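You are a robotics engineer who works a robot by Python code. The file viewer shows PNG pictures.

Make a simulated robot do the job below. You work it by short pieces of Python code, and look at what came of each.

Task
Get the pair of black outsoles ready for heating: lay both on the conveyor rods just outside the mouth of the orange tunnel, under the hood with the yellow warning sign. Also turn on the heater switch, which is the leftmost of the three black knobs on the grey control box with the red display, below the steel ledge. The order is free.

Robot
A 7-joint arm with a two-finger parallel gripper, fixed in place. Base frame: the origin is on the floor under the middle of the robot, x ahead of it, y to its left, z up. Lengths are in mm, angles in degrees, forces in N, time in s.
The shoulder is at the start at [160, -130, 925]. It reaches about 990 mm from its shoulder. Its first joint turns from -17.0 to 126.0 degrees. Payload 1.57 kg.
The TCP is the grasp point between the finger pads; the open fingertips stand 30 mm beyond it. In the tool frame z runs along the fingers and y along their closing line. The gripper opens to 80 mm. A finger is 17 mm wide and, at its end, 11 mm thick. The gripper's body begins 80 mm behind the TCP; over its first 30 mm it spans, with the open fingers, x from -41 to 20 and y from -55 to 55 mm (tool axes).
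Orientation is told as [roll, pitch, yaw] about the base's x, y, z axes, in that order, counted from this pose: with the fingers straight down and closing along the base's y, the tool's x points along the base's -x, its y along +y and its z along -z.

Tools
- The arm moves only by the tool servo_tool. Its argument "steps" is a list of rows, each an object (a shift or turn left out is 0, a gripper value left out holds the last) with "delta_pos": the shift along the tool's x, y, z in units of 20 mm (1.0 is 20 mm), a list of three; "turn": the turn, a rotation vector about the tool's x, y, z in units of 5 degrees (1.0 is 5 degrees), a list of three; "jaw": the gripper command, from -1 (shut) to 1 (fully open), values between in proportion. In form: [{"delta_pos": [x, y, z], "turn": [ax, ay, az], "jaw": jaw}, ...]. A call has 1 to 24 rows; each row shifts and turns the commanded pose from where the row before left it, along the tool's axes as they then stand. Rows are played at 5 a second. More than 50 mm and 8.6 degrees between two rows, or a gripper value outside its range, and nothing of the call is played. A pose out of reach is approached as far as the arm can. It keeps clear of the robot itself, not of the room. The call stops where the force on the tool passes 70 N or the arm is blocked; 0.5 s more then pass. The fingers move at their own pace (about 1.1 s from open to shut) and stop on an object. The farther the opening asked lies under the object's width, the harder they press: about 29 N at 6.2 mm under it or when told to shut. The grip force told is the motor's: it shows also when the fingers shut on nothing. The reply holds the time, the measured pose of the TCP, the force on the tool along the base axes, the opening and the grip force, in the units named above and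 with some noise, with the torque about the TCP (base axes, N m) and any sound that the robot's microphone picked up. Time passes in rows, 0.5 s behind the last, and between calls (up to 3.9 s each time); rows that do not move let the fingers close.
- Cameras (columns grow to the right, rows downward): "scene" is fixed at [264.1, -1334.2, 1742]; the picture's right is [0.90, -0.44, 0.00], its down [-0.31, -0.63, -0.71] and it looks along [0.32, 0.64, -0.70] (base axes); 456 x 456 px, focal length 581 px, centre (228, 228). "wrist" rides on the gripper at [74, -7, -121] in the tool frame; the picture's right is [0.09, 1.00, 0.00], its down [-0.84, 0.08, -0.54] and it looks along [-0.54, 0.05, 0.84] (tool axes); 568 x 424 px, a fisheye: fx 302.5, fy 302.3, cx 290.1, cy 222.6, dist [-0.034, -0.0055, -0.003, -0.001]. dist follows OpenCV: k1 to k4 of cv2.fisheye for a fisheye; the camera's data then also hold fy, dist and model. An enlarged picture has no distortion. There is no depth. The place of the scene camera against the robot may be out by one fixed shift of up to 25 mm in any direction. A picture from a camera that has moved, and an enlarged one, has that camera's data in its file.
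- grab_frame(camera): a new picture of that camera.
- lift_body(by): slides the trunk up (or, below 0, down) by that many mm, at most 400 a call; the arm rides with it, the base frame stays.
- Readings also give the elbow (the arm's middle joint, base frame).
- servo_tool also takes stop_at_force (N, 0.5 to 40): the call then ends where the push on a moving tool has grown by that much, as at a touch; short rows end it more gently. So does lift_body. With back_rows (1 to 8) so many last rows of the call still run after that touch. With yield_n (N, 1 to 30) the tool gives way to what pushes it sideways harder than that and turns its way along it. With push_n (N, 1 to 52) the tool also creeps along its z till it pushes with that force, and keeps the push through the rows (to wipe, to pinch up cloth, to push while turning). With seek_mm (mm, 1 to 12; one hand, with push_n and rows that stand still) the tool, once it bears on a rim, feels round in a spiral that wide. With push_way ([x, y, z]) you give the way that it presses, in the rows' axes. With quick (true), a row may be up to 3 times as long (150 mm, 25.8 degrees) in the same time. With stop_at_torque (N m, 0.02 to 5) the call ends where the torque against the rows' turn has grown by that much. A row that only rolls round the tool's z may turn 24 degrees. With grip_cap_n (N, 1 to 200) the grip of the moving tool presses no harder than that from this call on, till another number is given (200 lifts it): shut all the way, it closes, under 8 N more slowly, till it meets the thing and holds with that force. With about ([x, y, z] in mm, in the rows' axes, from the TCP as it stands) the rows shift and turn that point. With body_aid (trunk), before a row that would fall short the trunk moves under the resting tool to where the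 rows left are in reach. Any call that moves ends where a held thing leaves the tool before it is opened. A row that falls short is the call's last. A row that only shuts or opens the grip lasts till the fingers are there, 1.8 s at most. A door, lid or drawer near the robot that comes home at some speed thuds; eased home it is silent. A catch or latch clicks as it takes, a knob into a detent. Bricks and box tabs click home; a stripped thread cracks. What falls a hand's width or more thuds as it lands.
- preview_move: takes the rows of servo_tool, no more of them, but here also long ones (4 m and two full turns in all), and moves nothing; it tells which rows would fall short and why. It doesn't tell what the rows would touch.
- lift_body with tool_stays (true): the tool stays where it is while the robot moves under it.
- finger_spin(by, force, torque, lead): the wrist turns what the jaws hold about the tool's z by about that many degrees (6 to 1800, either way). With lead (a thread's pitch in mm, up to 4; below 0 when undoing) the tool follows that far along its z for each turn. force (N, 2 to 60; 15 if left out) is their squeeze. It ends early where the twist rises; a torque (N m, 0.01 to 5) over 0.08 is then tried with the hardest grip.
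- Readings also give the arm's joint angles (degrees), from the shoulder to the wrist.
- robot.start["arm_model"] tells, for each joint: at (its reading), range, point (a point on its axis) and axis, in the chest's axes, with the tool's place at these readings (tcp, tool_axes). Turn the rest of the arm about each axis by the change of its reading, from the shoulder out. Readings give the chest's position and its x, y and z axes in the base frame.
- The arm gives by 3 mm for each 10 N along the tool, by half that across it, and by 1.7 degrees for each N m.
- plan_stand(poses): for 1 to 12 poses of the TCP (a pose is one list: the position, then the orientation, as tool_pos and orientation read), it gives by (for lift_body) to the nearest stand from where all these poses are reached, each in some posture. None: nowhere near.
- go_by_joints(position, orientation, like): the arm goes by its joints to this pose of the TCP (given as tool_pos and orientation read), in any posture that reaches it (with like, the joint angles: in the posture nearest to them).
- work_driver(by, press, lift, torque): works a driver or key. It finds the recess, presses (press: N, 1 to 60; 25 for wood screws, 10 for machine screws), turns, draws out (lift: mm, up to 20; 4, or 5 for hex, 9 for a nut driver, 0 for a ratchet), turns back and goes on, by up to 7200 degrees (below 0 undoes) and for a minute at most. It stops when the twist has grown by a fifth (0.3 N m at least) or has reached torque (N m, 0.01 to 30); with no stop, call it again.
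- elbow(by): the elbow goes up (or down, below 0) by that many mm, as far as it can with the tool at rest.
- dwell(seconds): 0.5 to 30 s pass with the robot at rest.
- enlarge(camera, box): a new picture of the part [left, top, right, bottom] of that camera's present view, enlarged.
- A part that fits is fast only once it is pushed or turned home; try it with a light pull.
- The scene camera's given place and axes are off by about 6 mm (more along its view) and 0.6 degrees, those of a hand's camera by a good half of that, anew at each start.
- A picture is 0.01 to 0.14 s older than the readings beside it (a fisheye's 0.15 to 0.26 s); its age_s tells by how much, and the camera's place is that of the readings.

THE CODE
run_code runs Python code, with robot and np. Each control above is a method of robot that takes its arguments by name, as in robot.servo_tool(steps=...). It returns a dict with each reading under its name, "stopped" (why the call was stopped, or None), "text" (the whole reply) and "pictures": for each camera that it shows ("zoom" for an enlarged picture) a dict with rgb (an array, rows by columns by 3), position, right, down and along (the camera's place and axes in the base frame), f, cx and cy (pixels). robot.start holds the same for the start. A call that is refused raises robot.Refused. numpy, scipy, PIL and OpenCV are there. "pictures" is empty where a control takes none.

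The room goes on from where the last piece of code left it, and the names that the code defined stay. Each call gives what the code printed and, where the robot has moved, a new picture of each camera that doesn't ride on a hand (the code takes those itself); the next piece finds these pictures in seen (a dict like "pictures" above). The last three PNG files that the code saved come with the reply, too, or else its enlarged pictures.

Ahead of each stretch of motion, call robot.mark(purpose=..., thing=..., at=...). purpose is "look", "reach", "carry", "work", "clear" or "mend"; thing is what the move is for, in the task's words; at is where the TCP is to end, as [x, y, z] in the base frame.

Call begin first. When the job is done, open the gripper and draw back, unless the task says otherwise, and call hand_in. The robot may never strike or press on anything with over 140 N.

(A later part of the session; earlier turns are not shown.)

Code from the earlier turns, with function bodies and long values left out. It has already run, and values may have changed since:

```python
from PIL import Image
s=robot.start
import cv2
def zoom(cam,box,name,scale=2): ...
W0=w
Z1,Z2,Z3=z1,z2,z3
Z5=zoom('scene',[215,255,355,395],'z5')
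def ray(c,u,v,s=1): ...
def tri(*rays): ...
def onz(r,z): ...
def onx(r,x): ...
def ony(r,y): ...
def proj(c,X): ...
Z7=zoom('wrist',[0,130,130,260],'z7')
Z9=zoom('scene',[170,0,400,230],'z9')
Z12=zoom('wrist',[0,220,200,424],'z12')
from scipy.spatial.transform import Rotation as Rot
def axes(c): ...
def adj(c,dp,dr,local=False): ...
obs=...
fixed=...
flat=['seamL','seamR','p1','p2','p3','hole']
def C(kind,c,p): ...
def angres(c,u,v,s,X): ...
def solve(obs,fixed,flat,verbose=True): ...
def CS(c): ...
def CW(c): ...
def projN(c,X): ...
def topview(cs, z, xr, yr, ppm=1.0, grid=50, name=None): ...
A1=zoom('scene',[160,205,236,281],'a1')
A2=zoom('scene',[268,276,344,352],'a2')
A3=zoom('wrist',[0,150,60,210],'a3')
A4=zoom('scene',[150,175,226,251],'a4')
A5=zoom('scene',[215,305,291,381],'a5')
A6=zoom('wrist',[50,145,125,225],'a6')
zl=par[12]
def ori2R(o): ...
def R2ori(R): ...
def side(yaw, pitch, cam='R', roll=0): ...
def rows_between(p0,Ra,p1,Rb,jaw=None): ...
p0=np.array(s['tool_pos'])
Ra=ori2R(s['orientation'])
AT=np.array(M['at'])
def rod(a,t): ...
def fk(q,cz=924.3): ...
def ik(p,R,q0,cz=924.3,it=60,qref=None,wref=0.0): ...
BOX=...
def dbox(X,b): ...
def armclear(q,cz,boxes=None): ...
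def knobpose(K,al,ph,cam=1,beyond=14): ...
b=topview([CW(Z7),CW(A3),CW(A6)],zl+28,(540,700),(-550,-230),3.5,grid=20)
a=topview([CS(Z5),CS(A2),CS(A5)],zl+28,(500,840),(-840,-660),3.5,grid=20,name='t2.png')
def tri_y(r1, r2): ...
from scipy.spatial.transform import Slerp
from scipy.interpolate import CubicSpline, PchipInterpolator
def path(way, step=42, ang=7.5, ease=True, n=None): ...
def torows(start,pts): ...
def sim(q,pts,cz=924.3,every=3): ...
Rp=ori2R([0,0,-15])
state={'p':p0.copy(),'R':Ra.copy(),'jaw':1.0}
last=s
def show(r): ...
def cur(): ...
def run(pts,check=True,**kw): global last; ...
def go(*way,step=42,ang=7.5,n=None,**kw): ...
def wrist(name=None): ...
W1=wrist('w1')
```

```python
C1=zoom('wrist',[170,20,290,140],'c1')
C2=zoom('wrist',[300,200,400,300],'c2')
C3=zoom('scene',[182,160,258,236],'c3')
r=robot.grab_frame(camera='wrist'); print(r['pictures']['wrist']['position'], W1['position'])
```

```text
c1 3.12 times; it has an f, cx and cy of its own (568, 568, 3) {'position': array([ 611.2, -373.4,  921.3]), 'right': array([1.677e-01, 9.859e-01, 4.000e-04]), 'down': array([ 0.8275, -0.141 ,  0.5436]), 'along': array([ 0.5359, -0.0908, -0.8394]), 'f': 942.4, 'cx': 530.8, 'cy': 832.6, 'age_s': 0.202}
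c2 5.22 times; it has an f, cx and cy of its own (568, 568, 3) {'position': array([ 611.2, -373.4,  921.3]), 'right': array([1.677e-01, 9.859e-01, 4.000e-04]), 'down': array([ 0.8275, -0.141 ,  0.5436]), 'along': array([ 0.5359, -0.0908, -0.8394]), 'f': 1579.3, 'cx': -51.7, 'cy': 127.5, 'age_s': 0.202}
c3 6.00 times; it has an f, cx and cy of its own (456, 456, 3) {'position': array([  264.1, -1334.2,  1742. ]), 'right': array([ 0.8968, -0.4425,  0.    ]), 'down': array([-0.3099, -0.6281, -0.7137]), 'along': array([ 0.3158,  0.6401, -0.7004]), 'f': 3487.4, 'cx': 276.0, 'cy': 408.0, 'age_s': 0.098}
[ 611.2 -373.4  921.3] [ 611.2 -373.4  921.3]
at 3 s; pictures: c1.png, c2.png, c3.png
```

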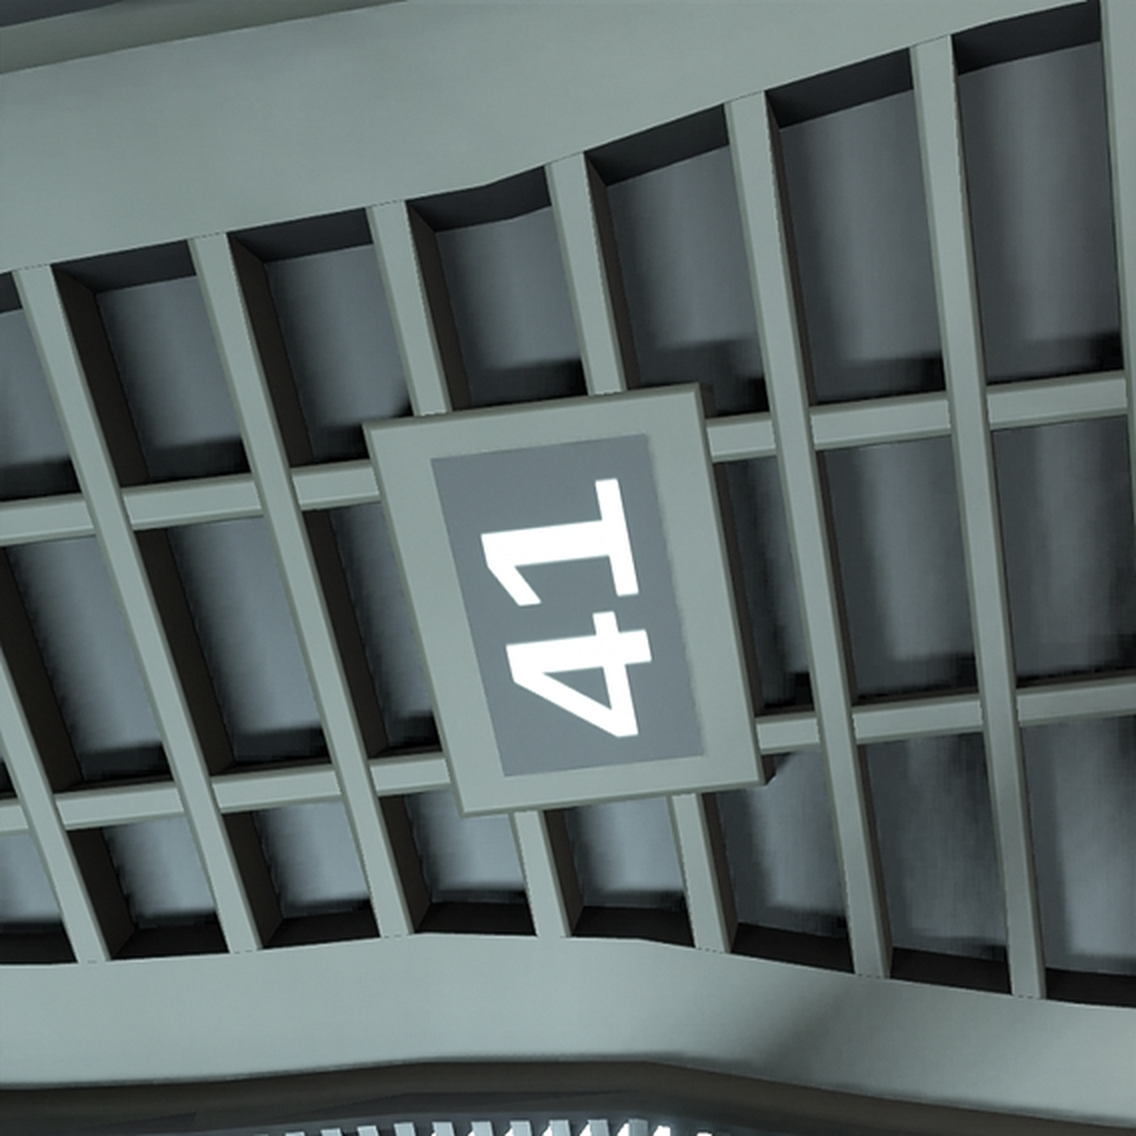

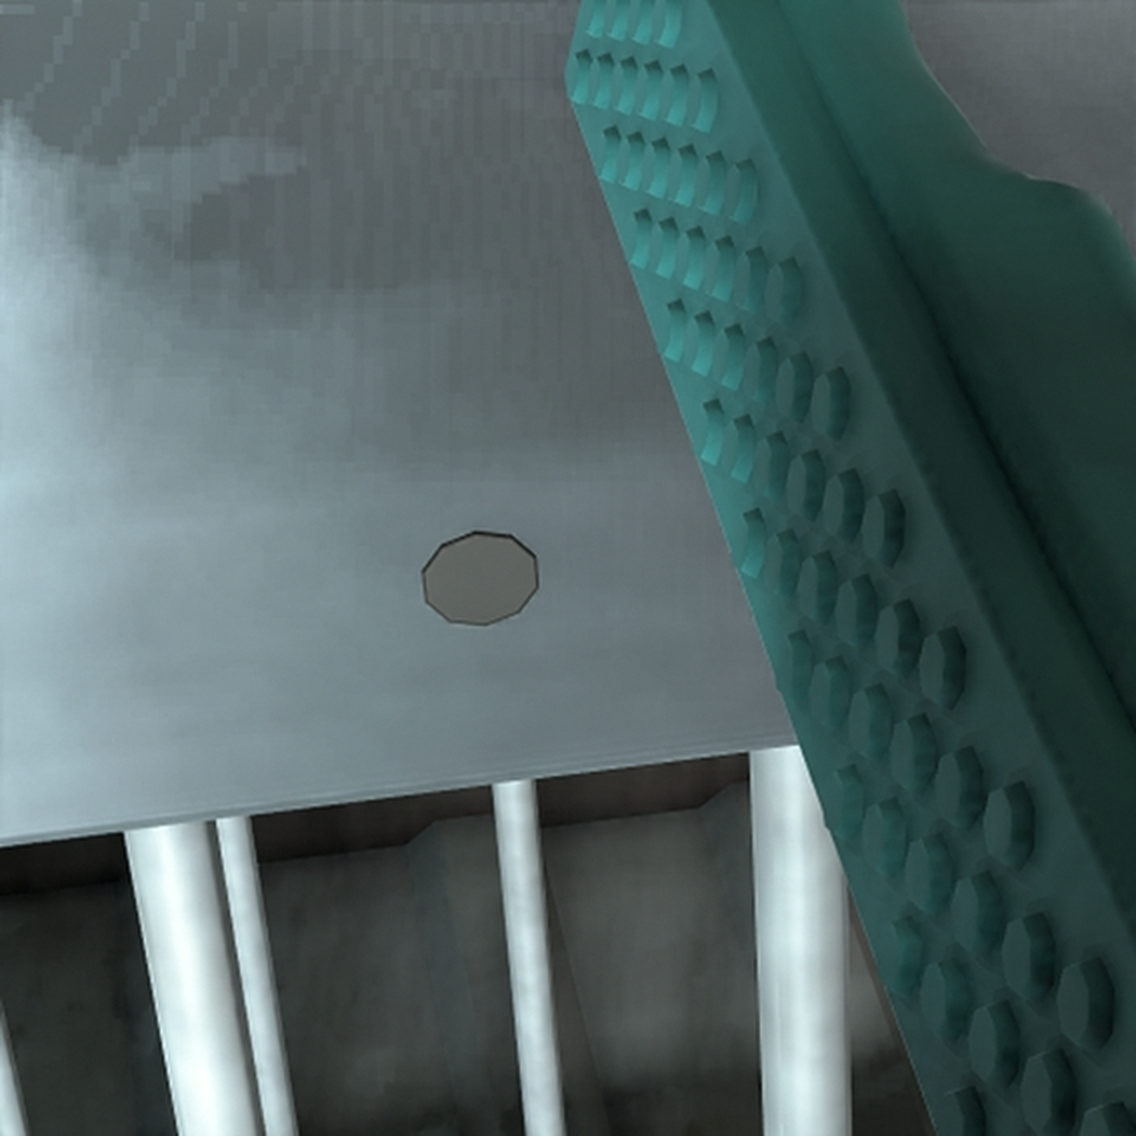

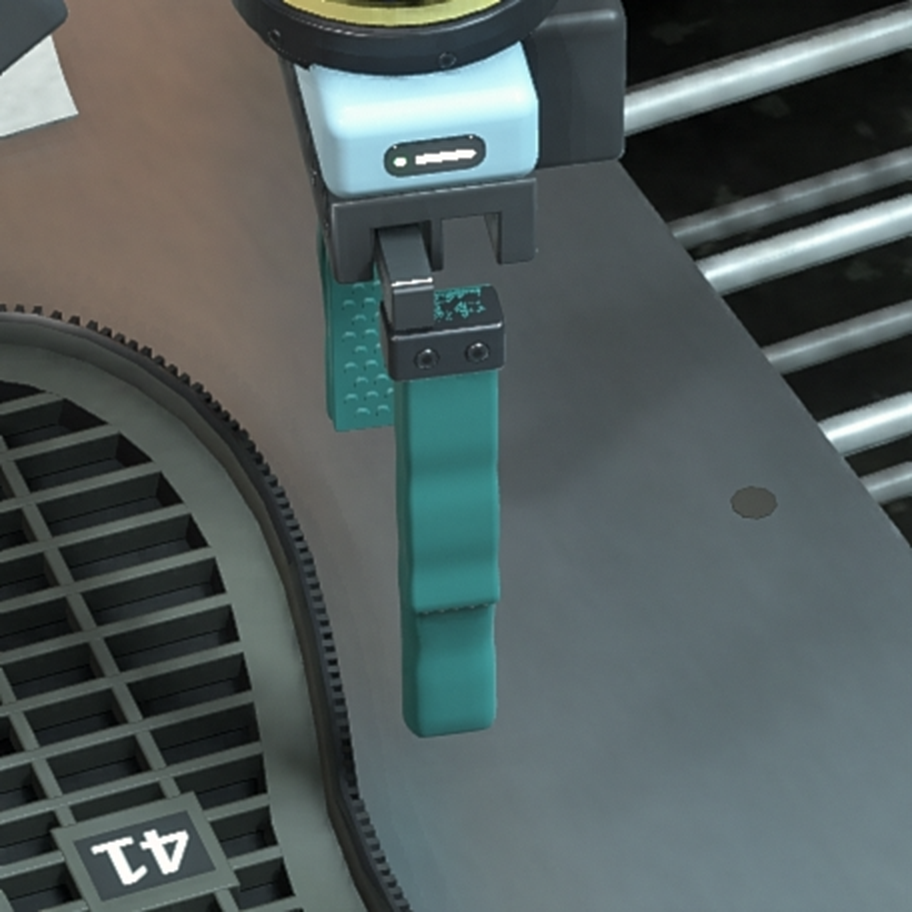

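```python
obs['l1'].append(('w',C1,699,383,2));obs['l2'].append(('w',C1,764,785,2));obs['l3'].append(('w',C1,461,817,2));obs['l4'].append(('w',C1,363,423,2))
obs['hole']+= [('w',C2,480,579,2),('s',C3,754,502,2)]
obs['p3'].append(('w',W1,1070,72,2))
obs['p4']=[('s',Z1,901,556,2),('w',W1,1050,303,2)];flat.append('p4')
obs['hole2'].append(('w',W1,9,567,2))
pc,Rc,_=cur()
fixed+=[('s',C3,335,431,2,list(pc+Rc@[8.5,40,30])),('s',C3,452,735,2,list(pc+Rc@[0,-47.5,30]))]
par,P=solve(obs,fixed,flat); zl=par[12]
a=topview([CW(W1)],zl+28,(540,720),(-550,-230),3.5,grid=20)
b=topview([CW(W1)],zl,(540,900),(-700,-60),1.75,grid=20)
Image.fromarray(np.hstack([a,b])).save('t1.png')
```

```text
cost 25.62596130438988 
 [-6.9600e+00  1.0380e+01 -1.1020e+01 -6.5000e-01  1.0000e-01  3.8000e-01
  2.6800e+00 -1.0000e-01 -6.5800e+00  2.0000e-02 -3.1000e-01  7.0000e-02
  7.1932e+02] 
 [5.43 2.66 6.19 0.19 0.21 0.14 0.55 0.76 1.03 0.18 0.07 0.1  1.22]
seamL [562.7  68.8 719. ] [1.2 1.  1.4]
seamR [788.6  68.  719.3] [1.9 1.3 1.4]
p1 [609.7  44.8 719.3] [1.3 1.  1.4]
p2 [724.   29.2 719.4] [1.6 1.1 1.4]
p3 [ 586.8 -155.4  719.6] [0.9 0.9 1.2]
hole [ 780.6 -351.2  719.2] [1.1 0.7 1.3]
41a [ 612.4 -413.5  743.1] [1.1 1.3 1.5]
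bolt [782.   -9.9 759.7] [1.8 1.1 1.9]
lamp [554.9 243.2 540.4] [2.2 2.9 4.4]
knob [544.9 345.  430.6] [2.7 4.3 6.1]
knob2 [544.3 243.8 432.2] [2.5 3.  5. ]
cap [691.9 276.3 881.5] [2.8 3.3 2.6]
disp [563.4 198.3 606.6] [2.  2.3 3.7]
l1 [ 598.7 -399.   742.2] [0.7 0.6 1.5]
l2 [ 628.5 -401.4  742.2] [0.7 0.6 1.5]
l3 [ 626.3 -428.9  742.9] [0.7 0.7 1.5]
l4 [ 596.6 -426.7  742.6] [0.7 0.7 1.4]
strip [ 559.9 -450.5  711.3] [1.1 1.4 1.6]
hole2 [ 779.7 -902.7  719.4] [1.4 1.9 1.3]
p4 [ 700.2 -168.5  719.3] [1.1 1.5 1.4]
at 3 s; pictures: t1.png
```

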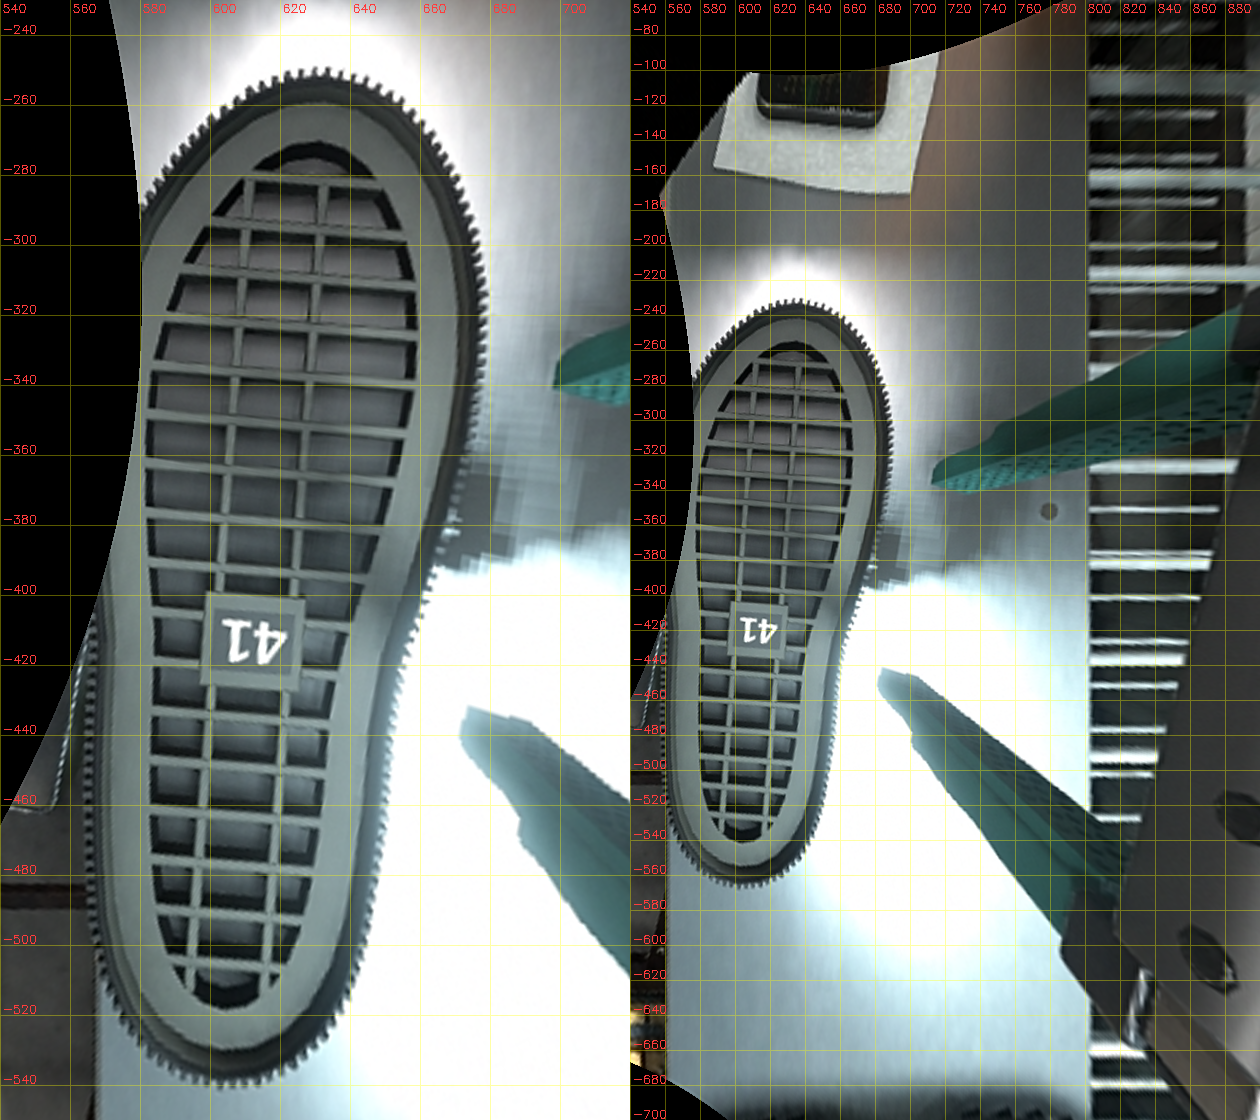

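```python
robot.mark(purpose='work',thing='first black outsole',at=[640.5,-386,758])
pts=[(np.array(p,float),Rp,1) for p in [[684,-386,790],[684,-386,776],[683,-386,764],[679,-386,758],[672,-386,758],[664,-386,758],[656,-386,758],[648,-386,758],[643,-386,758],[640.5,-386,758]]]
r=run(pts,stop_at_force=15)
W2=wrist('w2')
D1=zoom('scene',[130,160,260,290],'d1')
```

```text
{'stopped': None, 'clock': 6.8, 'tool_pos': [642.4, -387.3, 758.2], 'orientation': [0.1, 0.1, -15.4], 'force': [1.7, -0.1, 0.9], 'torque': [-0.02, -0.02, -0.03], 'finger_gap': 79.9, 'grasp_force': 0.1, 'joint angles': [32.7, 37.6, 6.4, 99.9, -5.6, 42.9, -8.2], 'elbow': [393.2, -279.1, 1219.8], 'chest position': [160.9, 0.5, 924.3]}
["joints allow a turn about the tool's z of: [230.0, -210.0]"]
d1 3.51 times; it has an f, cx and cy of its own (456, 456, 3) {'position': array([  264.1, -1334.2,  1742. ]), 'right': array([ 0.8968, -0.4425,  0.    ]), 'down': array([-0.3099, -0.6281, -0.7137]), 'along': array([ 0.3158,  0.6401, -0.7004]), 'f': 2038.8, 'cx': 343.8, 'cy': 238.5, 'age_s': 0.112}
at 7 s; pictures: scene, w2.png, d1.png
```

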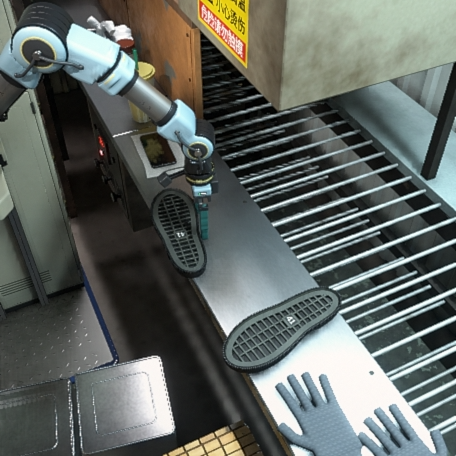

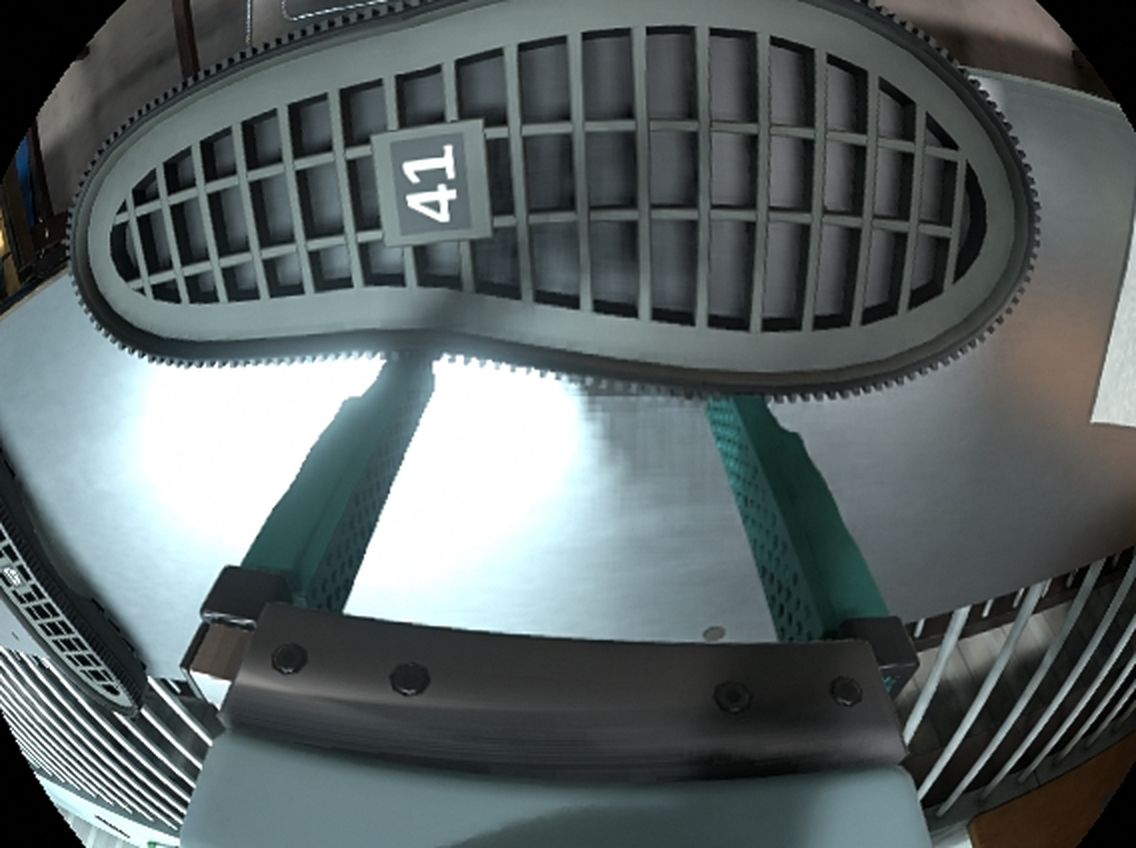

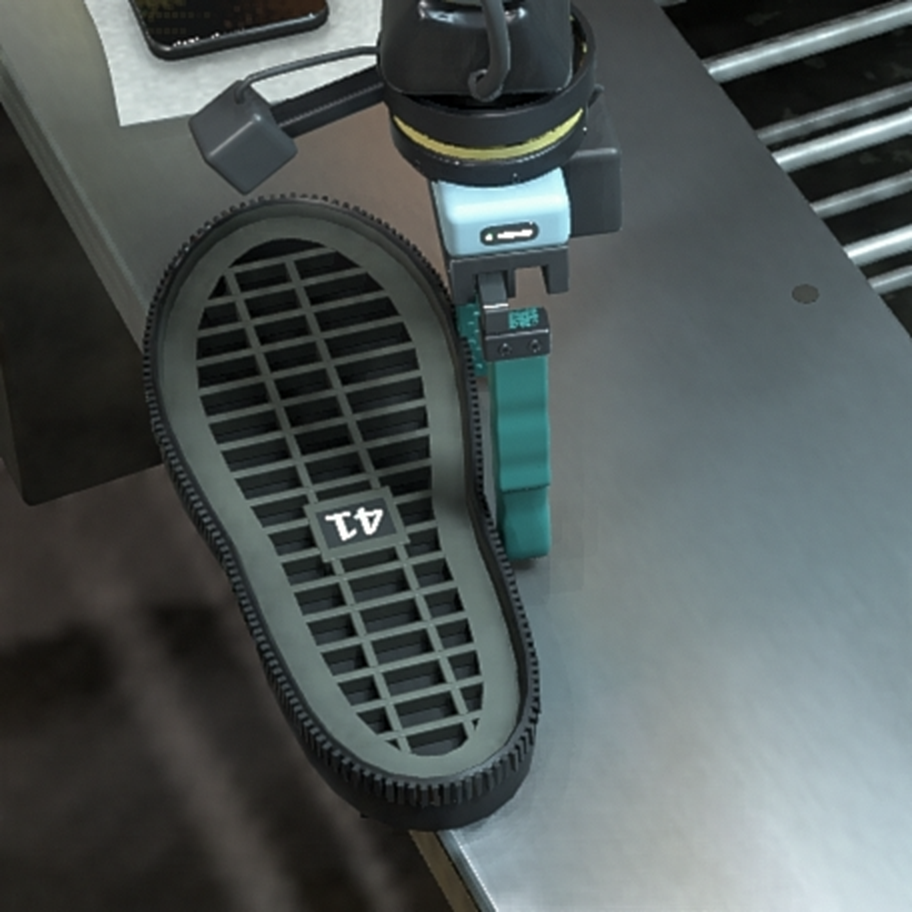

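```python
a=topview([CS(D1)],zl+28,(510,690),(-550,-230),3.5,grid=20)
b=topview([CW(W2)],zl+28,(510,690),(-550,-230),3.5,grid=20)
Image.fromarray(np.hstack([a,b])).save('t1.png')
a=topview([CS(D1)],zl,(510,690),(-650,-100),2,grid=20)
b=topview([CW(W2)],zl,(510,690),(-650,-100),2,grid=20)
c=topview([CW(W0),CW(Z7)],zl,(510,690),(-650,-100),2,grid=20)
Image.fromarray(np.hstack([a,b,c])).save('t2.png')
```

```text
at 7 s; pictures: t1.png, t2.png
```

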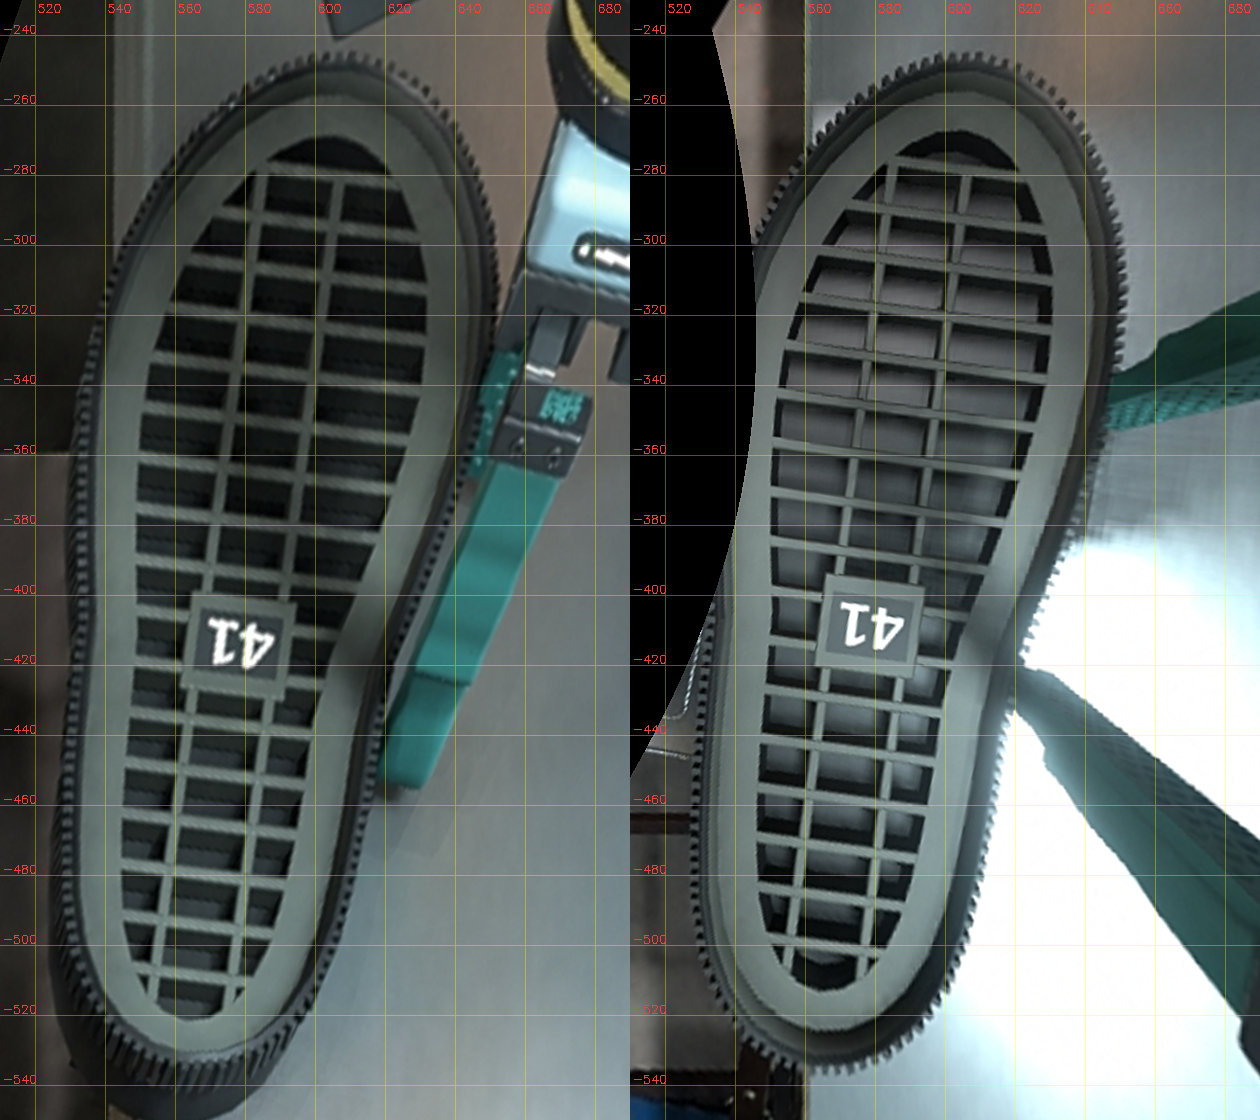

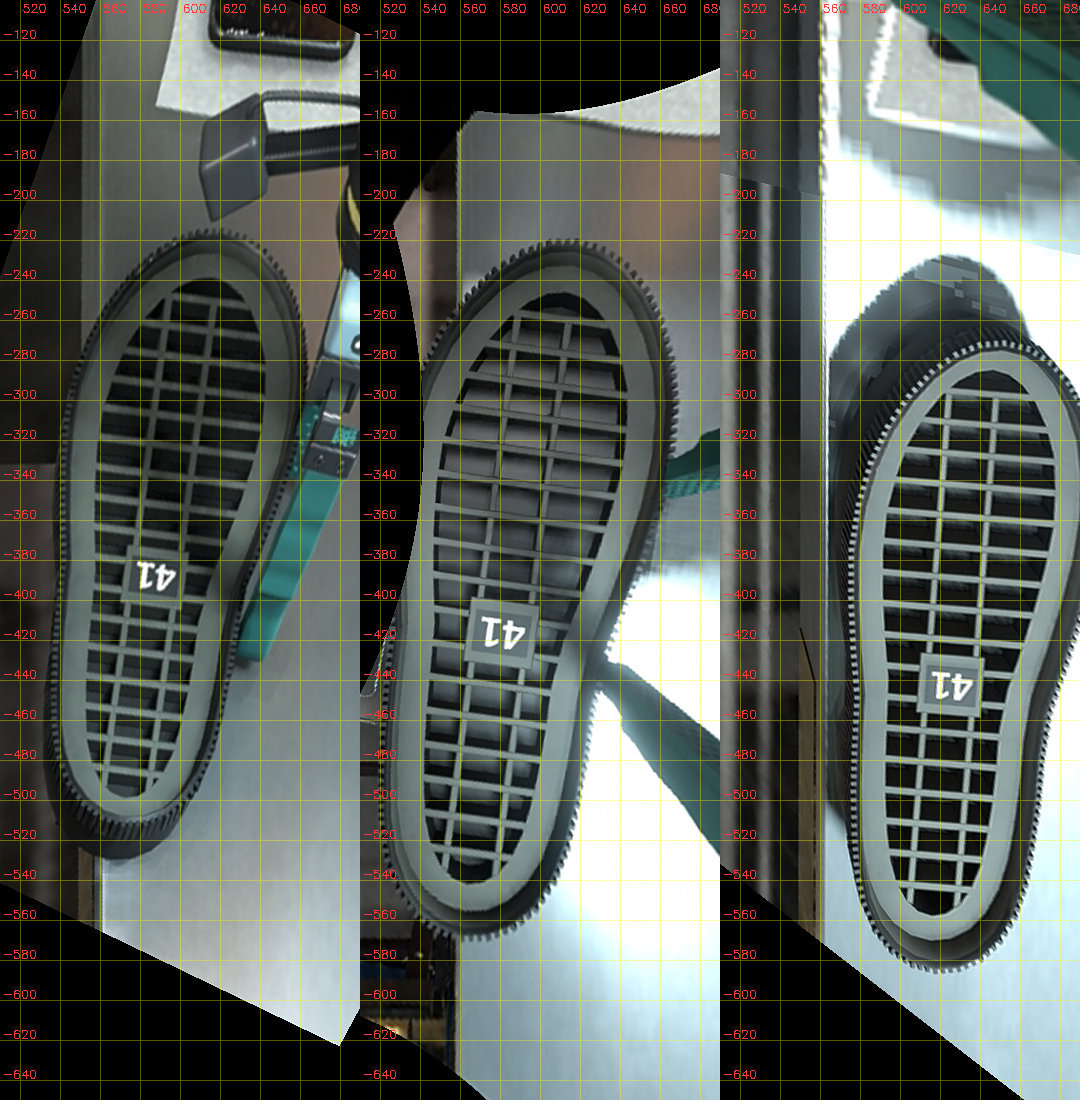

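```python
def grip_pts(jaw):
    g=(jaw+1)*20
    L=[]
    for sgn in (-1,1):
        for z,th in [(30,9),(20,11),(10,11),(0,13),(-15,15),(-30,15),(-45,15),(-60,15),(-80,15)]:
            for x in (-8.5,8.5):
                L+= [[x,sgn*g,z],[x,sgn*(g+th),z]]
    for z in (-80,-95,-110):
        for x in (-41,-10,20):
            for y in (-55,-25,0,25,55): L.append([x,y,z])
    for z in (-125,-160,-200,-250):
        for a in np.arange(0,360,30): L.append([42*np.cos(np.radians(a)),42*np.sin(np.radians(a)),z])
    for x in (62,98):
        for y in (-27,13):
            for z in (-110,-150): L.append([x,y,z])
    return np.array(L,float)
def gclear(pts,boxes):
    out={}
    for k,b in boxes.items():
        out[k]=[int(dbox(grip_pts(j)@R.T+p,b).min()) for p,R,j in pts]
    return out
def rmix(Ra_,Rb_,f): return Slerp([0,1],Rot.from_matrix([Ra_,Rb_]))(f).as_matrix()
Rg1=side(10,0,'L')
c0=cur()
way=[c0,(np.array([647,-388,792.]),c0[1],1),(np.array([575,-400,835.]),rmix(c0[1],Rg1,0.42),1),(np.array([490,-408,805.]),rmix(c0[1],Rg1,0.8),0.9),(np.array([478,-405.5,736.]),Rg1,0.8)]
pts=path(way,step=36,ang=7.5)
print(len(pts));print(gclear(pts,{'sole':([528,-535,719],[628,-245,748]),'ledge':BOX['ledge']}))
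sim(np.array(last['joint angles']),pts,every=2)
print(robot.preview_move(steps=torows(c0,pts))['text'])
```

```text
17
{'sole': [0, 17, 24, 29, 32, 34, 34, 32, 29, 24, 19, 18, 18, 19, 19, 20, 26], 'ledge': [27, 45, 52, 57, 60, 62, 62, 60, 58, 58, 59, 61, 62, 59, 55, 53, 52]}
0 [ 646. -388.  778.] err 0.0 [33. 36.  7. 99. -5. 45. -8.] elb [ 389. -272. 1226.] [('hood', 104.0), ('cab', 117.0)]
2 [ 640. -390.  810.] err 0.0 [ 41.  32.  12. 101.   4.  44. -13.] elb [ 353. -286. 1245.] [('cab', 117.0), ('hood', 129.0)]
4 [ 616. -394.  826.] err 0.0 [ 54.  29.  20. 108.  18.  40. -24.] elb [ 304. -307. 1259.] [('cab', 117.0), ('ledge', 185.0)]
6 [ 586. -399.  834.] err 0.0 [ 70.  28.  29. 115.  35.  37. -38.] elb [ 254. -330. 1263.] [('cab', 116.0), ('ledge', 183.0)]
8 [ 557. -402.  833.] err 0.0 [ 85.  31.  38. 122.  51.  36. -54.] elb [ 203. -362. 1253.] [('cab', 116.0), ('ledge', 179.0)]
10 [ 521. -406.  824.] err 0.1 [ 99.  38.  44. 128.  64.  38. -69.] elb [ 146. -399. 1226.] [('cab', 116.0), ('ledge', 181.0)]
12 [ 494. -408.  809.] err 0.0 [108.  48.  46. 133.  73.  40. -82.] elb [  88. -439. 1176.] [('cab', 116.0), ('ledge', 184.0)]
14 [ 482. -407.  778.] err 0.1 [113.  62.  45. 134.  80.  43. -94.] elb [  43. -479. 1091.] [('cab', 116.0), ('ledge', 176.0)]
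16 [ 478. -406.  736.] err 0.0 [ 114.   75.   41.  133.   82.   46. -102.] elb [  20. -501. 1001.] [('cab', 116.0), ('ledge', 171.0)]
every row is in reach
at 7 s; pictures: scene
```

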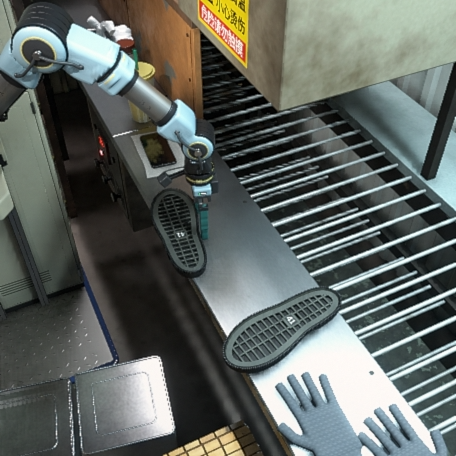

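```python
def place_R(Rg,dyaw,axis_deg,tilt):
    # turn the grip by dyaw about z, then dip the far side by tilt about the level axis at axis_deg
    a=np.radians(axis_deg)
    return Rot.from_rotvec(np.radians(tilt)*np.array([np.cos(a),np.sin(a),0])).as_matrix()@Rot.from_euler('z',dyaw,degrees=True).as_matrix()@Rg
Rpl=place_R(Rg1,-7,75,22)
G1=np.array([525,-397.2,734.])
way2=[(np.array([478,-405.5,736.]),Rg1,0.8),(G1,Rg1,0.8)]
way3=[(G1,Rg1,-1),(G1+[5,0,50],Rg1,-1),(np.array([680,-350,820]),rmix(Rg1,Rpl,0.5),-1),(np.array([1040,-215,790]),Rpl,-1),(np.array([1045,-213,755]),Rpl,-1)]
q=sim(np.array(last['joint angles']),pts,every=50)
q=sim(q,path(way2),every=50)
q=sim(q,path(way3),every=2)
allw=[way[1],way[2],way[3],way[4],way2[1]]+way3[1:]
print(robot.preview_move(steps=torows(c0,allw))['text'])
```

```text
0 [ 646. -388.  778.] err 0.0 [33. 36.  7. 99. -5. 45. -8.] elb [ 389. -272. 1226.] [('hood', 104.0), ('cab', 117.0)]
16 [ 478. -406.  736.] err 0.0 [ 114.   75.   41.  133.   82.   46. -102.] elb [  20. -501. 1001.] [('cab', 116.0), ('ledge', 171.0)]
0 [ 494. -403.  735.] err 0.0 [ 113.   76.   43.  132.   84.   45. -103.] elb [  31. -507.  993.] [('cab', 116.0), ('ledge', 155.0)]
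2 [ 525. -397.  734.] err 0.0 [ 109.   78.   45.  131.   90.   43. -107.] elb [  54. -516.  980.] [('cab', 116.0), ('ledge', 124.0)]
0 [ 526. -397.  756.] err 0.0 [ 110.   76.   47.  133.   91.   43. -106.] elb [  51. -512. 1000.] [('cab', 116.0), ('ledge', 126.0)]
2 [ 552. -392.  800.] err 0.0 [ 108.   69.   54.  136.  103.   40. -108.] elb [  69. -505. 1045.] [('cab', 116.0), ('ledge', 121.0)]
4 [ 632. -366.  817.] err 0.1 [  95.   65.   58.  134.  128.   39. -117.] elb [ 158. -504. 1077.] [('ledge', 86.0), ('cab', 116.0)]
6 [ 710. -340.  820.] err 0.0 [  82.   62.   57.  127.  143.   39. -119.] elb [ 246. -485. 1098.] [('ledge', 83.0), ('cab', 116.0)]
8 [ 793. -310.  818.] err 0.0 [  68.   61.   55.  117.  154.   37. -121.] elb [ 326. -455. 1099.] [('ledge', 86.0), ('cab', 116.0)]
10 [ 880. -277.  815.] err 0.0 [  55.   63.   52.  103.  163.   32. -122.] elb [ 399. -413. 1088.] [('ledge', 87.0), ('rods', 114.0)]
12 [ 958. -247.  809.] err 0.0 [  38.   61.   39.   88.  164.   27. -108.] elb [ 466. -334. 1093.] [('ledge', 89.0), ('rods', 105.0)]
14 [1017. -224.  800.] err 0.0 [ 26.  64.  30.  74. 164.  20. -99.] elb [ 507. -278. 1072.] [('hood', 83.0), ('tunnel', 95.0)]
16 [1043. -214.  777.] err 0.0 [ 22.  68.  27.  65. 164.  16. -96.] elb [ 526. -256. 1042.] [('rods', 82.0), ('tunnel', 84.0)]
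17 [1045. -213.  755.] err 0.0 [ 21.  71.  27.  63. 163.  17. -96.] elb [ 531. -256. 1025.] [('rods', 59.0), ('ledge', 74.0)]
every row is in reach
at 7 s; pictures: scene
```

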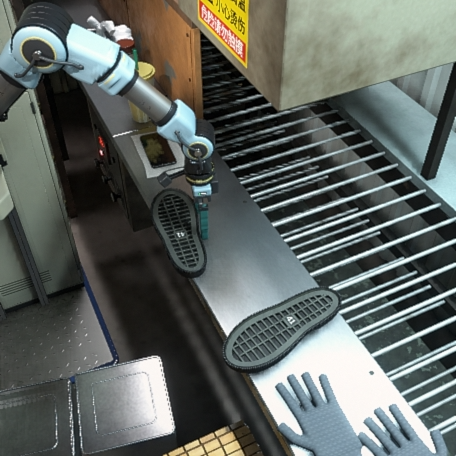

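```python
def probe(c,pts):
    out=[]
    rows=torows(c,pts)
    t=robot.preview_move(steps=rows)['text']; out.append(t[:150])
    for a in (170,-170):
        t=robot.preview_move(steps=rows+[{'turn':[0,0,a/5]}])['text']
        out.append((a,t[:130]))
    return out
cands={}
for hm in (10,-10,-25):
    Rm=side(hm,12,'L')
    way=[c0,(np.array([647,-388,792.]),c0[1],1),(np.array([585,-405,835.]),rmix(c0[1],Rm,0.48),1),(np.array([495,-425,810.]),Rm,0.9),(np.array([478,-405.5,736.]),Rg1,0.8)]
    pts=path(way,step=36,ang=7.8); cands[hm]=pts
    print(hm,len(pts),gclear(pts,{'sole':([528,-535,719],[628,-245,748])}))
    sim(np.array(last['joint angles']),pts,every=4)
    print(probe(c0,pts))
```

```text
10 17 {'sole': [0, 18, 25, 29, 33, 34, 33, 31, 29, 26, 23, 19, 17, 15, 15, 17, 26]}
0 [ 646. -388.  779.] err 0.0 [33. 36.  7. 99. -5. 46. -8.] elb [ 389. -272. 1227.] [('hood', 103.0), ('cab', 117.0)]
4 [ 619. -397.  827.] err 0.0 [ 54.  29.  19. 108.  19.  39. -22.] elb [ 304. -307. 1259.] [('cab', 117.0), ('ledge', 185.0)]
8 [ 567. -410.  834.] err 0.0 [ 85.  32.  39. 122.  54.  34. -50.] elb [ 205. -365. 1251.] [('cab', 116.0), ('ledge', 176.0)]
12 [ 509. -424.  819.] err 0.0 [109.  48.  49. 133.  83.  37. -80.] elb [  86. -438. 1176.] [('cab', 116.0), ('ledge', 181.0)]
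16 [ 478. -406.  736.] err 0.0 [ 113.   74.   41.  133.   82.   48. -102.] elb [  26. -503. 1005.] [('cab', 116.0), ('ledge', 171.0)]
['every row is in reach', (170, 'every row is in reach'), (-170, 'would fall short: row 18 (row 18: joint 1, 7 at its end (1 is at the shoulder); short by 2.0 mm and 91.0 degrees; another posture ')]
-10 20 {'sole': [0, 17, 24, 29, 32, 34, 34, 34, 32, 30, 27, 24, 21, 18, 16, 15, 15, 17, 19, 26]}
0 [ 645. -388.  778.] err 0.0 [33. 36.  7. 99. -5. 45. -8.] elb [ 389. -272. 1227.] [('hood', 104.0), ('cab', 117.0)]
4 [ 626. -395.  824.] err 0.0 [ 50.  28.  17. 109.  16.  35. -16.] elb [ 312. -293. 1263.] [('cab', 117.0), ('hood', 182.0)]
8 [ 581. -406.  835.] err 0.0 [ 85.  29.  44. 125.  55.  20. -46.] elb [ 207. -347. 1263.] [('cab', 116.0), ('ledge', 179.0)]
12 [ 530. -419.  827.] err 0.0 [122.  81.  86. 139.  58. -23. -63.] elb [ -19. -487.  985.] [('cab', 116.0), ('ledge', 180.0)]
16 [ 491. -424.  802.] err 0.0 [124.  73.  62. 145. -48. -32.  44.] elb [ -28. -473. 1027.] [('cab', 116.0), ('ledge', 182.0)]
19 [ 478. -406.  736.] err 0.0 [ 122.   83.   50.  133. -105.  -34.   82.] elb [ -31. -486.  948.] [('cab', 116.0), ('ledge', 171.0)]
['every row is in reach', (170, 'every row is in reach'), (-170, 'would fall short: row 21 (row 21: joint 1, 7 at its end (1 is at the shoulder); short by 2.0 mm and 91.0 degrees; another posture ')]
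-25 23 {'sole': [0, 17, 24, 29, 32, 34, 35, 35, 33, 31, 29, 27, 24, 21, 18, 16, 15, 14, 15, 17, 19, 21, 26]}
0 [ 645. -388.  778.] err 0.0 [33. 36.  7. 99. -5. 46. -8.] elb [ 389. -272. 1227.] [('hood', 104.0), ('cab', 117.0)]
4 [ 628. -394.  823.] err 0.0 [ 48.  27.  15. 110.  15.  32. -13.] elb [ 315. -284. 1266.] [('cab', 117.0), ('hood', 180.0)]
8 [ 587. -405.  835.] err 0.0 [ 86.  29.  49. 127.  53.  11. -42.] elb [ 204. -344. 1265.] [('cab', 116.0), ('ledge', 180.0)]
12 [ 540. -416.  829.] err 0.0 [118.  75.  86. 142.  42. -33. -41.] elb [  14. -493. 1024.] [('cab', 116.0), ('ledge', 177.0)]
14 [ 516. -422.  822.] err 10.8 [107.  46.  56. 147. -28. -42.  47.] elb [ 104. -430. 1190.] [('cab', 116.0), ('ledge', 171.0)]
15 [ 506. -424.  818.] err 28.7 [ 85.  37.  29. 147. -39. -61.  71.] elb [ 203. -395. 1227.] [('cab', 116.0), ('ledge', 163.0)]
16 [ 498. -425.  813.] err 43.3 [ 88.  43.  32. 147. -36. -67.  67.] elb [ 189. -429. 1195.] [('cab', 116.0), ('ledge', 153.0)]
17 [ 493. -425.  807.] err 41.1 [ 95.  50.  36. 147. -40. -68.  63.] elb [ 157. -459. 1159.] [('cab', 116.0), ('ledge', 154.0)]
18 [ 488. -423.  797.] err 17.4 [101.  54.  37. 147. -51. -65.  62.] elb [ 117. -474. 1133.] [('cab', 116.0), ('ledge', 170.0)]
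20 [ 481. -414.  765.] err 0.1 [104.  62.  33. 141. -75. -61.  68.] elb [  90. -493. 1087.] [('cab', 116.0), ('ledge', 176.0)]
22 [ 478. -406.  736.] err 0.0 [103.  67.  30. 133. -93. -61.  77.] elb [  91. -508. 1049.] [('cab', 116.0), ('ledge', 171.0)]
['would fall short: row 15, 16, 17 (row 15: joint 4 at its end (1 is at the shoulder); short by 7.0 mm and 4.0 degrees; another posture of the arm reach', (170, 'would fall short: row 15, 16, 17, 18, 19, 24 (row 15: joint 4 at its end (1 is at the shoulder); short by 7.0 mm and 4.0 degrees; '), (-170, 'would fall short: row 15, 16, 17, 18, 19 (row 15: joint 4 at its end (1 is at the shoulder); short by 7.0 mm and 4.0 degrees; anot')]
at 7 s; pictures: scene
```

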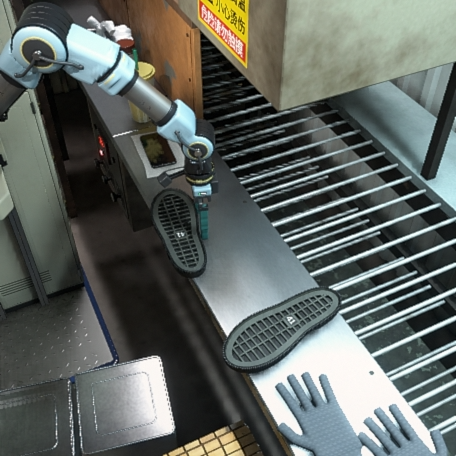

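```python
way=[c0,(np.array([647,-388,792.]),c0[1],1),(np.array([575,-400,835.]),rmix(c0[1],Rg1,0.42),1),(np.array([490,-408,805.]),rmix(c0[1],Rg1,0.8),0.9),(np.array([478,-405.5,736.]),Rg1,0.8)]
pts=path(way,step=36,ang=7.5)
robot.mark(purpose='reach',thing='first black outsole',at=[525,-397,734])
r=run(pts)
W3=wrist('w3')
D2=zoom('scene',[100,170,250,320],'d2')
```

```text
{'stopped': None, 'clock': 11.3, 'tool_pos': [477.1, -406.4, 736.8], 'orientation': [89.9, -0.2, -79.8], 'force': [-1.3, -0.2, 0.6], 'torque': [0.0, -0.05, 0.03], 'finger_gap': 72.0, 'grasp_force': 0.1, 'joint angles': [113.0, 73.6, 40.2, 132.7, 82.3, 48.1, -102.0], 'elbow': [29.1, -503.6, 1012.0], 'chest position': [160.5, -1.0, 924.9]}
["joints allow a turn about the tool's z of: [270.0, -70.0]"]
d2 3.04 times; it has an f, cx and cy of its own (456, 456, 3) {'position': array([  264.1, -1334.2,  1742. ]), 'right': array([ 0.8968, -0.4425,  0.    ]), 'down': array([-0.3099, -0.6281, -0.7137]), 'along': array([ 0.3158,  0.6401, -0.7004]), 'f': 1766.9, 'cx': 389.1, 'cy': 176.3, 'age_s': 0.108}
at 11 s; pictures: scene, w3.png, d2.png
```

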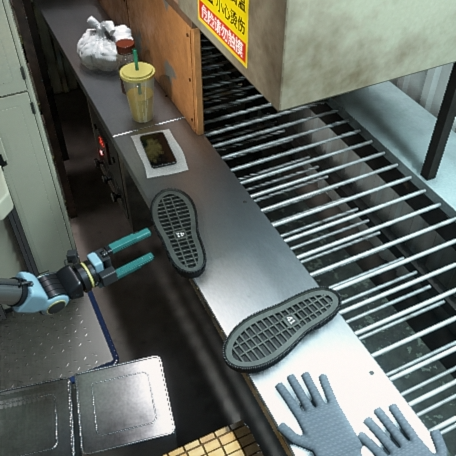

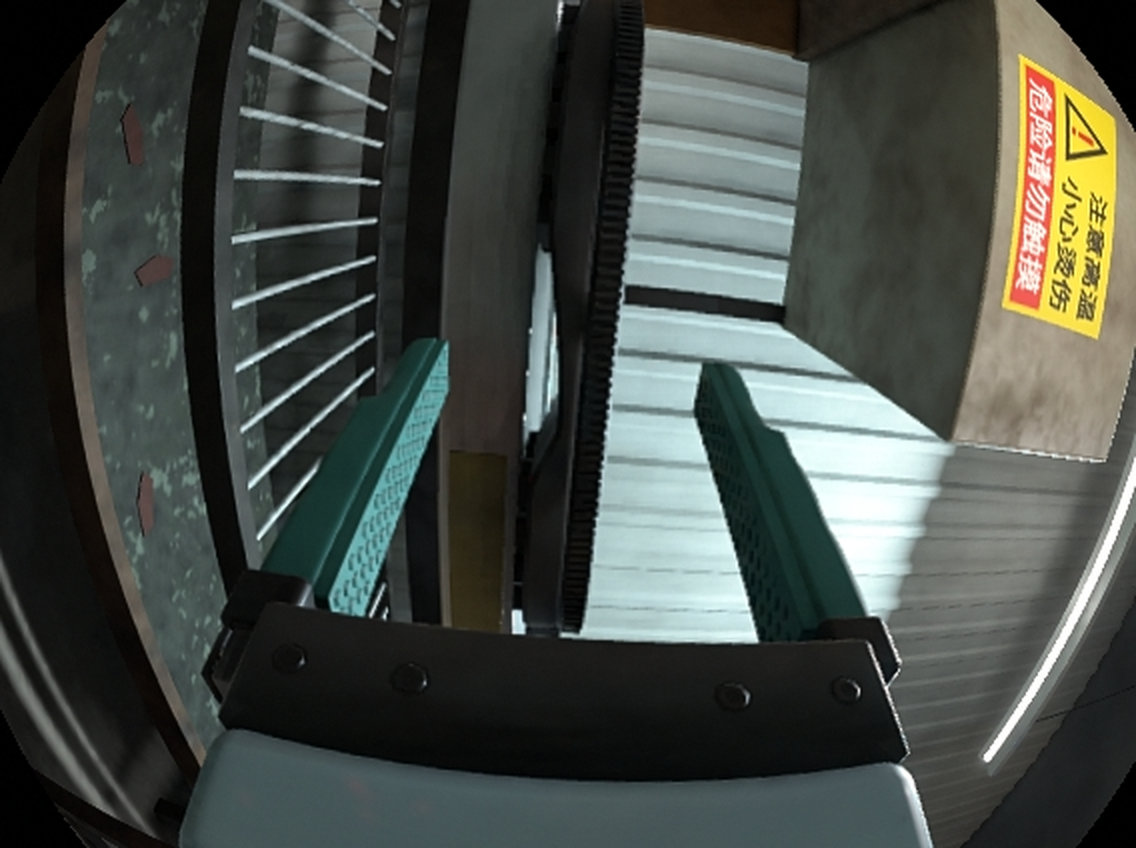

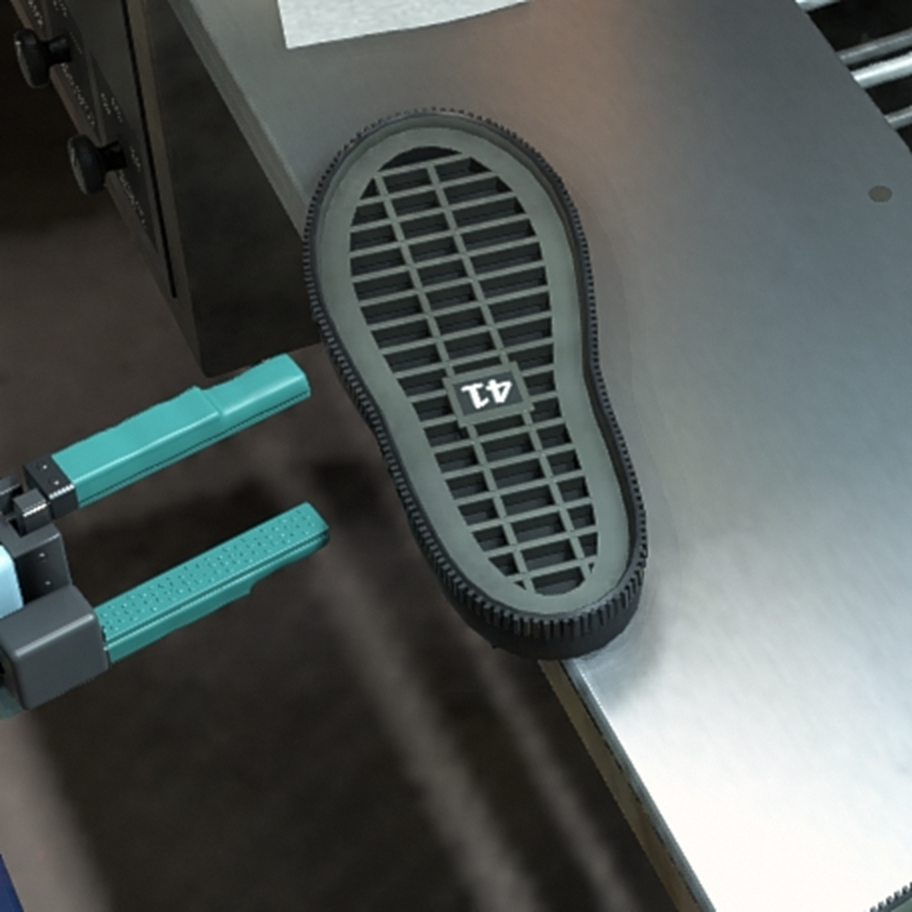

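```python
def sideview(cs,x,yr,zr,ppm=3,grid=10,name=None,gamma=0.6):
    ys=np.arange(yr[1],yr[0],-1/ppm); zs=np.arange(zr[1],zr[0],-1/ppm)
    YY,ZZ=np.meshgrid(ys,zs); X=np.stack([np.full_like(YY,x),YY,ZZ],-1)
    out=np.zeros(YY.shape+(3,),np.uint8)
    for c in cs:
        u,v=projN(c,X); h,w_=c['rgb'].shape[:2]
        m=(u>=0)&(v>=0)&(u<w_-1)&(v<h-1)
        im=cv2.remap(np.ascontiguousarray(c['rgb']),u.astype(np.float32),v.astype(np.float32),cv2.INTER_CUBIC)
        out[m]=im[m]
    out=(255*(out/255.)**gamma).astype(np.uint8)
    ov=out.copy()
    for y in np.arange(np.ceil(yr[0]/grid)*grid,yr[1],grid):
        u=int(round((yr[1]-y)*ppm)); cv2.line(ov,(u,0),(u,out.shape[0]),(255,255,0),1)
    for z in np.arange(np.ceil(zr[0]/grid)*grid,zr[1],grid):
        v=int(round((zr[1]-z)*ppm)); cv2.line(ov,(0,v),(out.shape[1],v),(255,255,0),1)
    out=cv2.addWeighted(out,0.75,ov,0.25,0)
    for y in np.arange(np.ceil(yr[0]/grid)*grid,yr[1],grid):
        cv2.putText(out,str(int(y)),(int((yr[1]-y)*ppm)+2,12),0,0.35,(255,60,60),1)
    for z in np.arange(np.ceil(zr[0]/grid)*grid,zr[1],grid):
        cv2.putText(out,str(int(z)),(2,int((zr[1]-z)*ppm)-2),0,0.4,(255,60,60),1)
    if name: Image.fromarray(out).save(name)
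    return out
E1=robot.enlarge(camera='wrist',box=[200,80,360,240])['pictures']['zoom']
E2=robot.enlarge(camera='wrist',box=[200,170,360,330])['pictures']['zoom']
E3=robot.enlarge(camera='wrist',box=[200,0,360,160])['pictures']['zoom']
cs=[CW(W3),CW(E3),CW(E2),CW(E1)]
a=sideview(cs,534,(-540,-280),(680,780),5)
b=sideview(cs,560,(-540,-280),(680,780),5)
Image.fromarray(np.vstack([a,b])).save('t1.png')
print('strip corner',onx(ray(CW(W3),506,454,2),560),'hood corner',tri(ray(CW(W3),951,443,2),ray(CS(Z9),437,437,2)))
print('hood far', ony(ray(CW(W3),784,322,2),-480), 'mouth top',ony(ray(CW(W3),795,57,2),-36))
```

```text
strip corner [ 560.  -448.6  713. ] hood corner (array([ 773. , -498.9, 1088.4]), [0.3, 0.3])
hood far [1201.4 -480.  1060.9] mouth top [1288.7  -36.  1061.3]
at 11 s; pictures: t1.png
```

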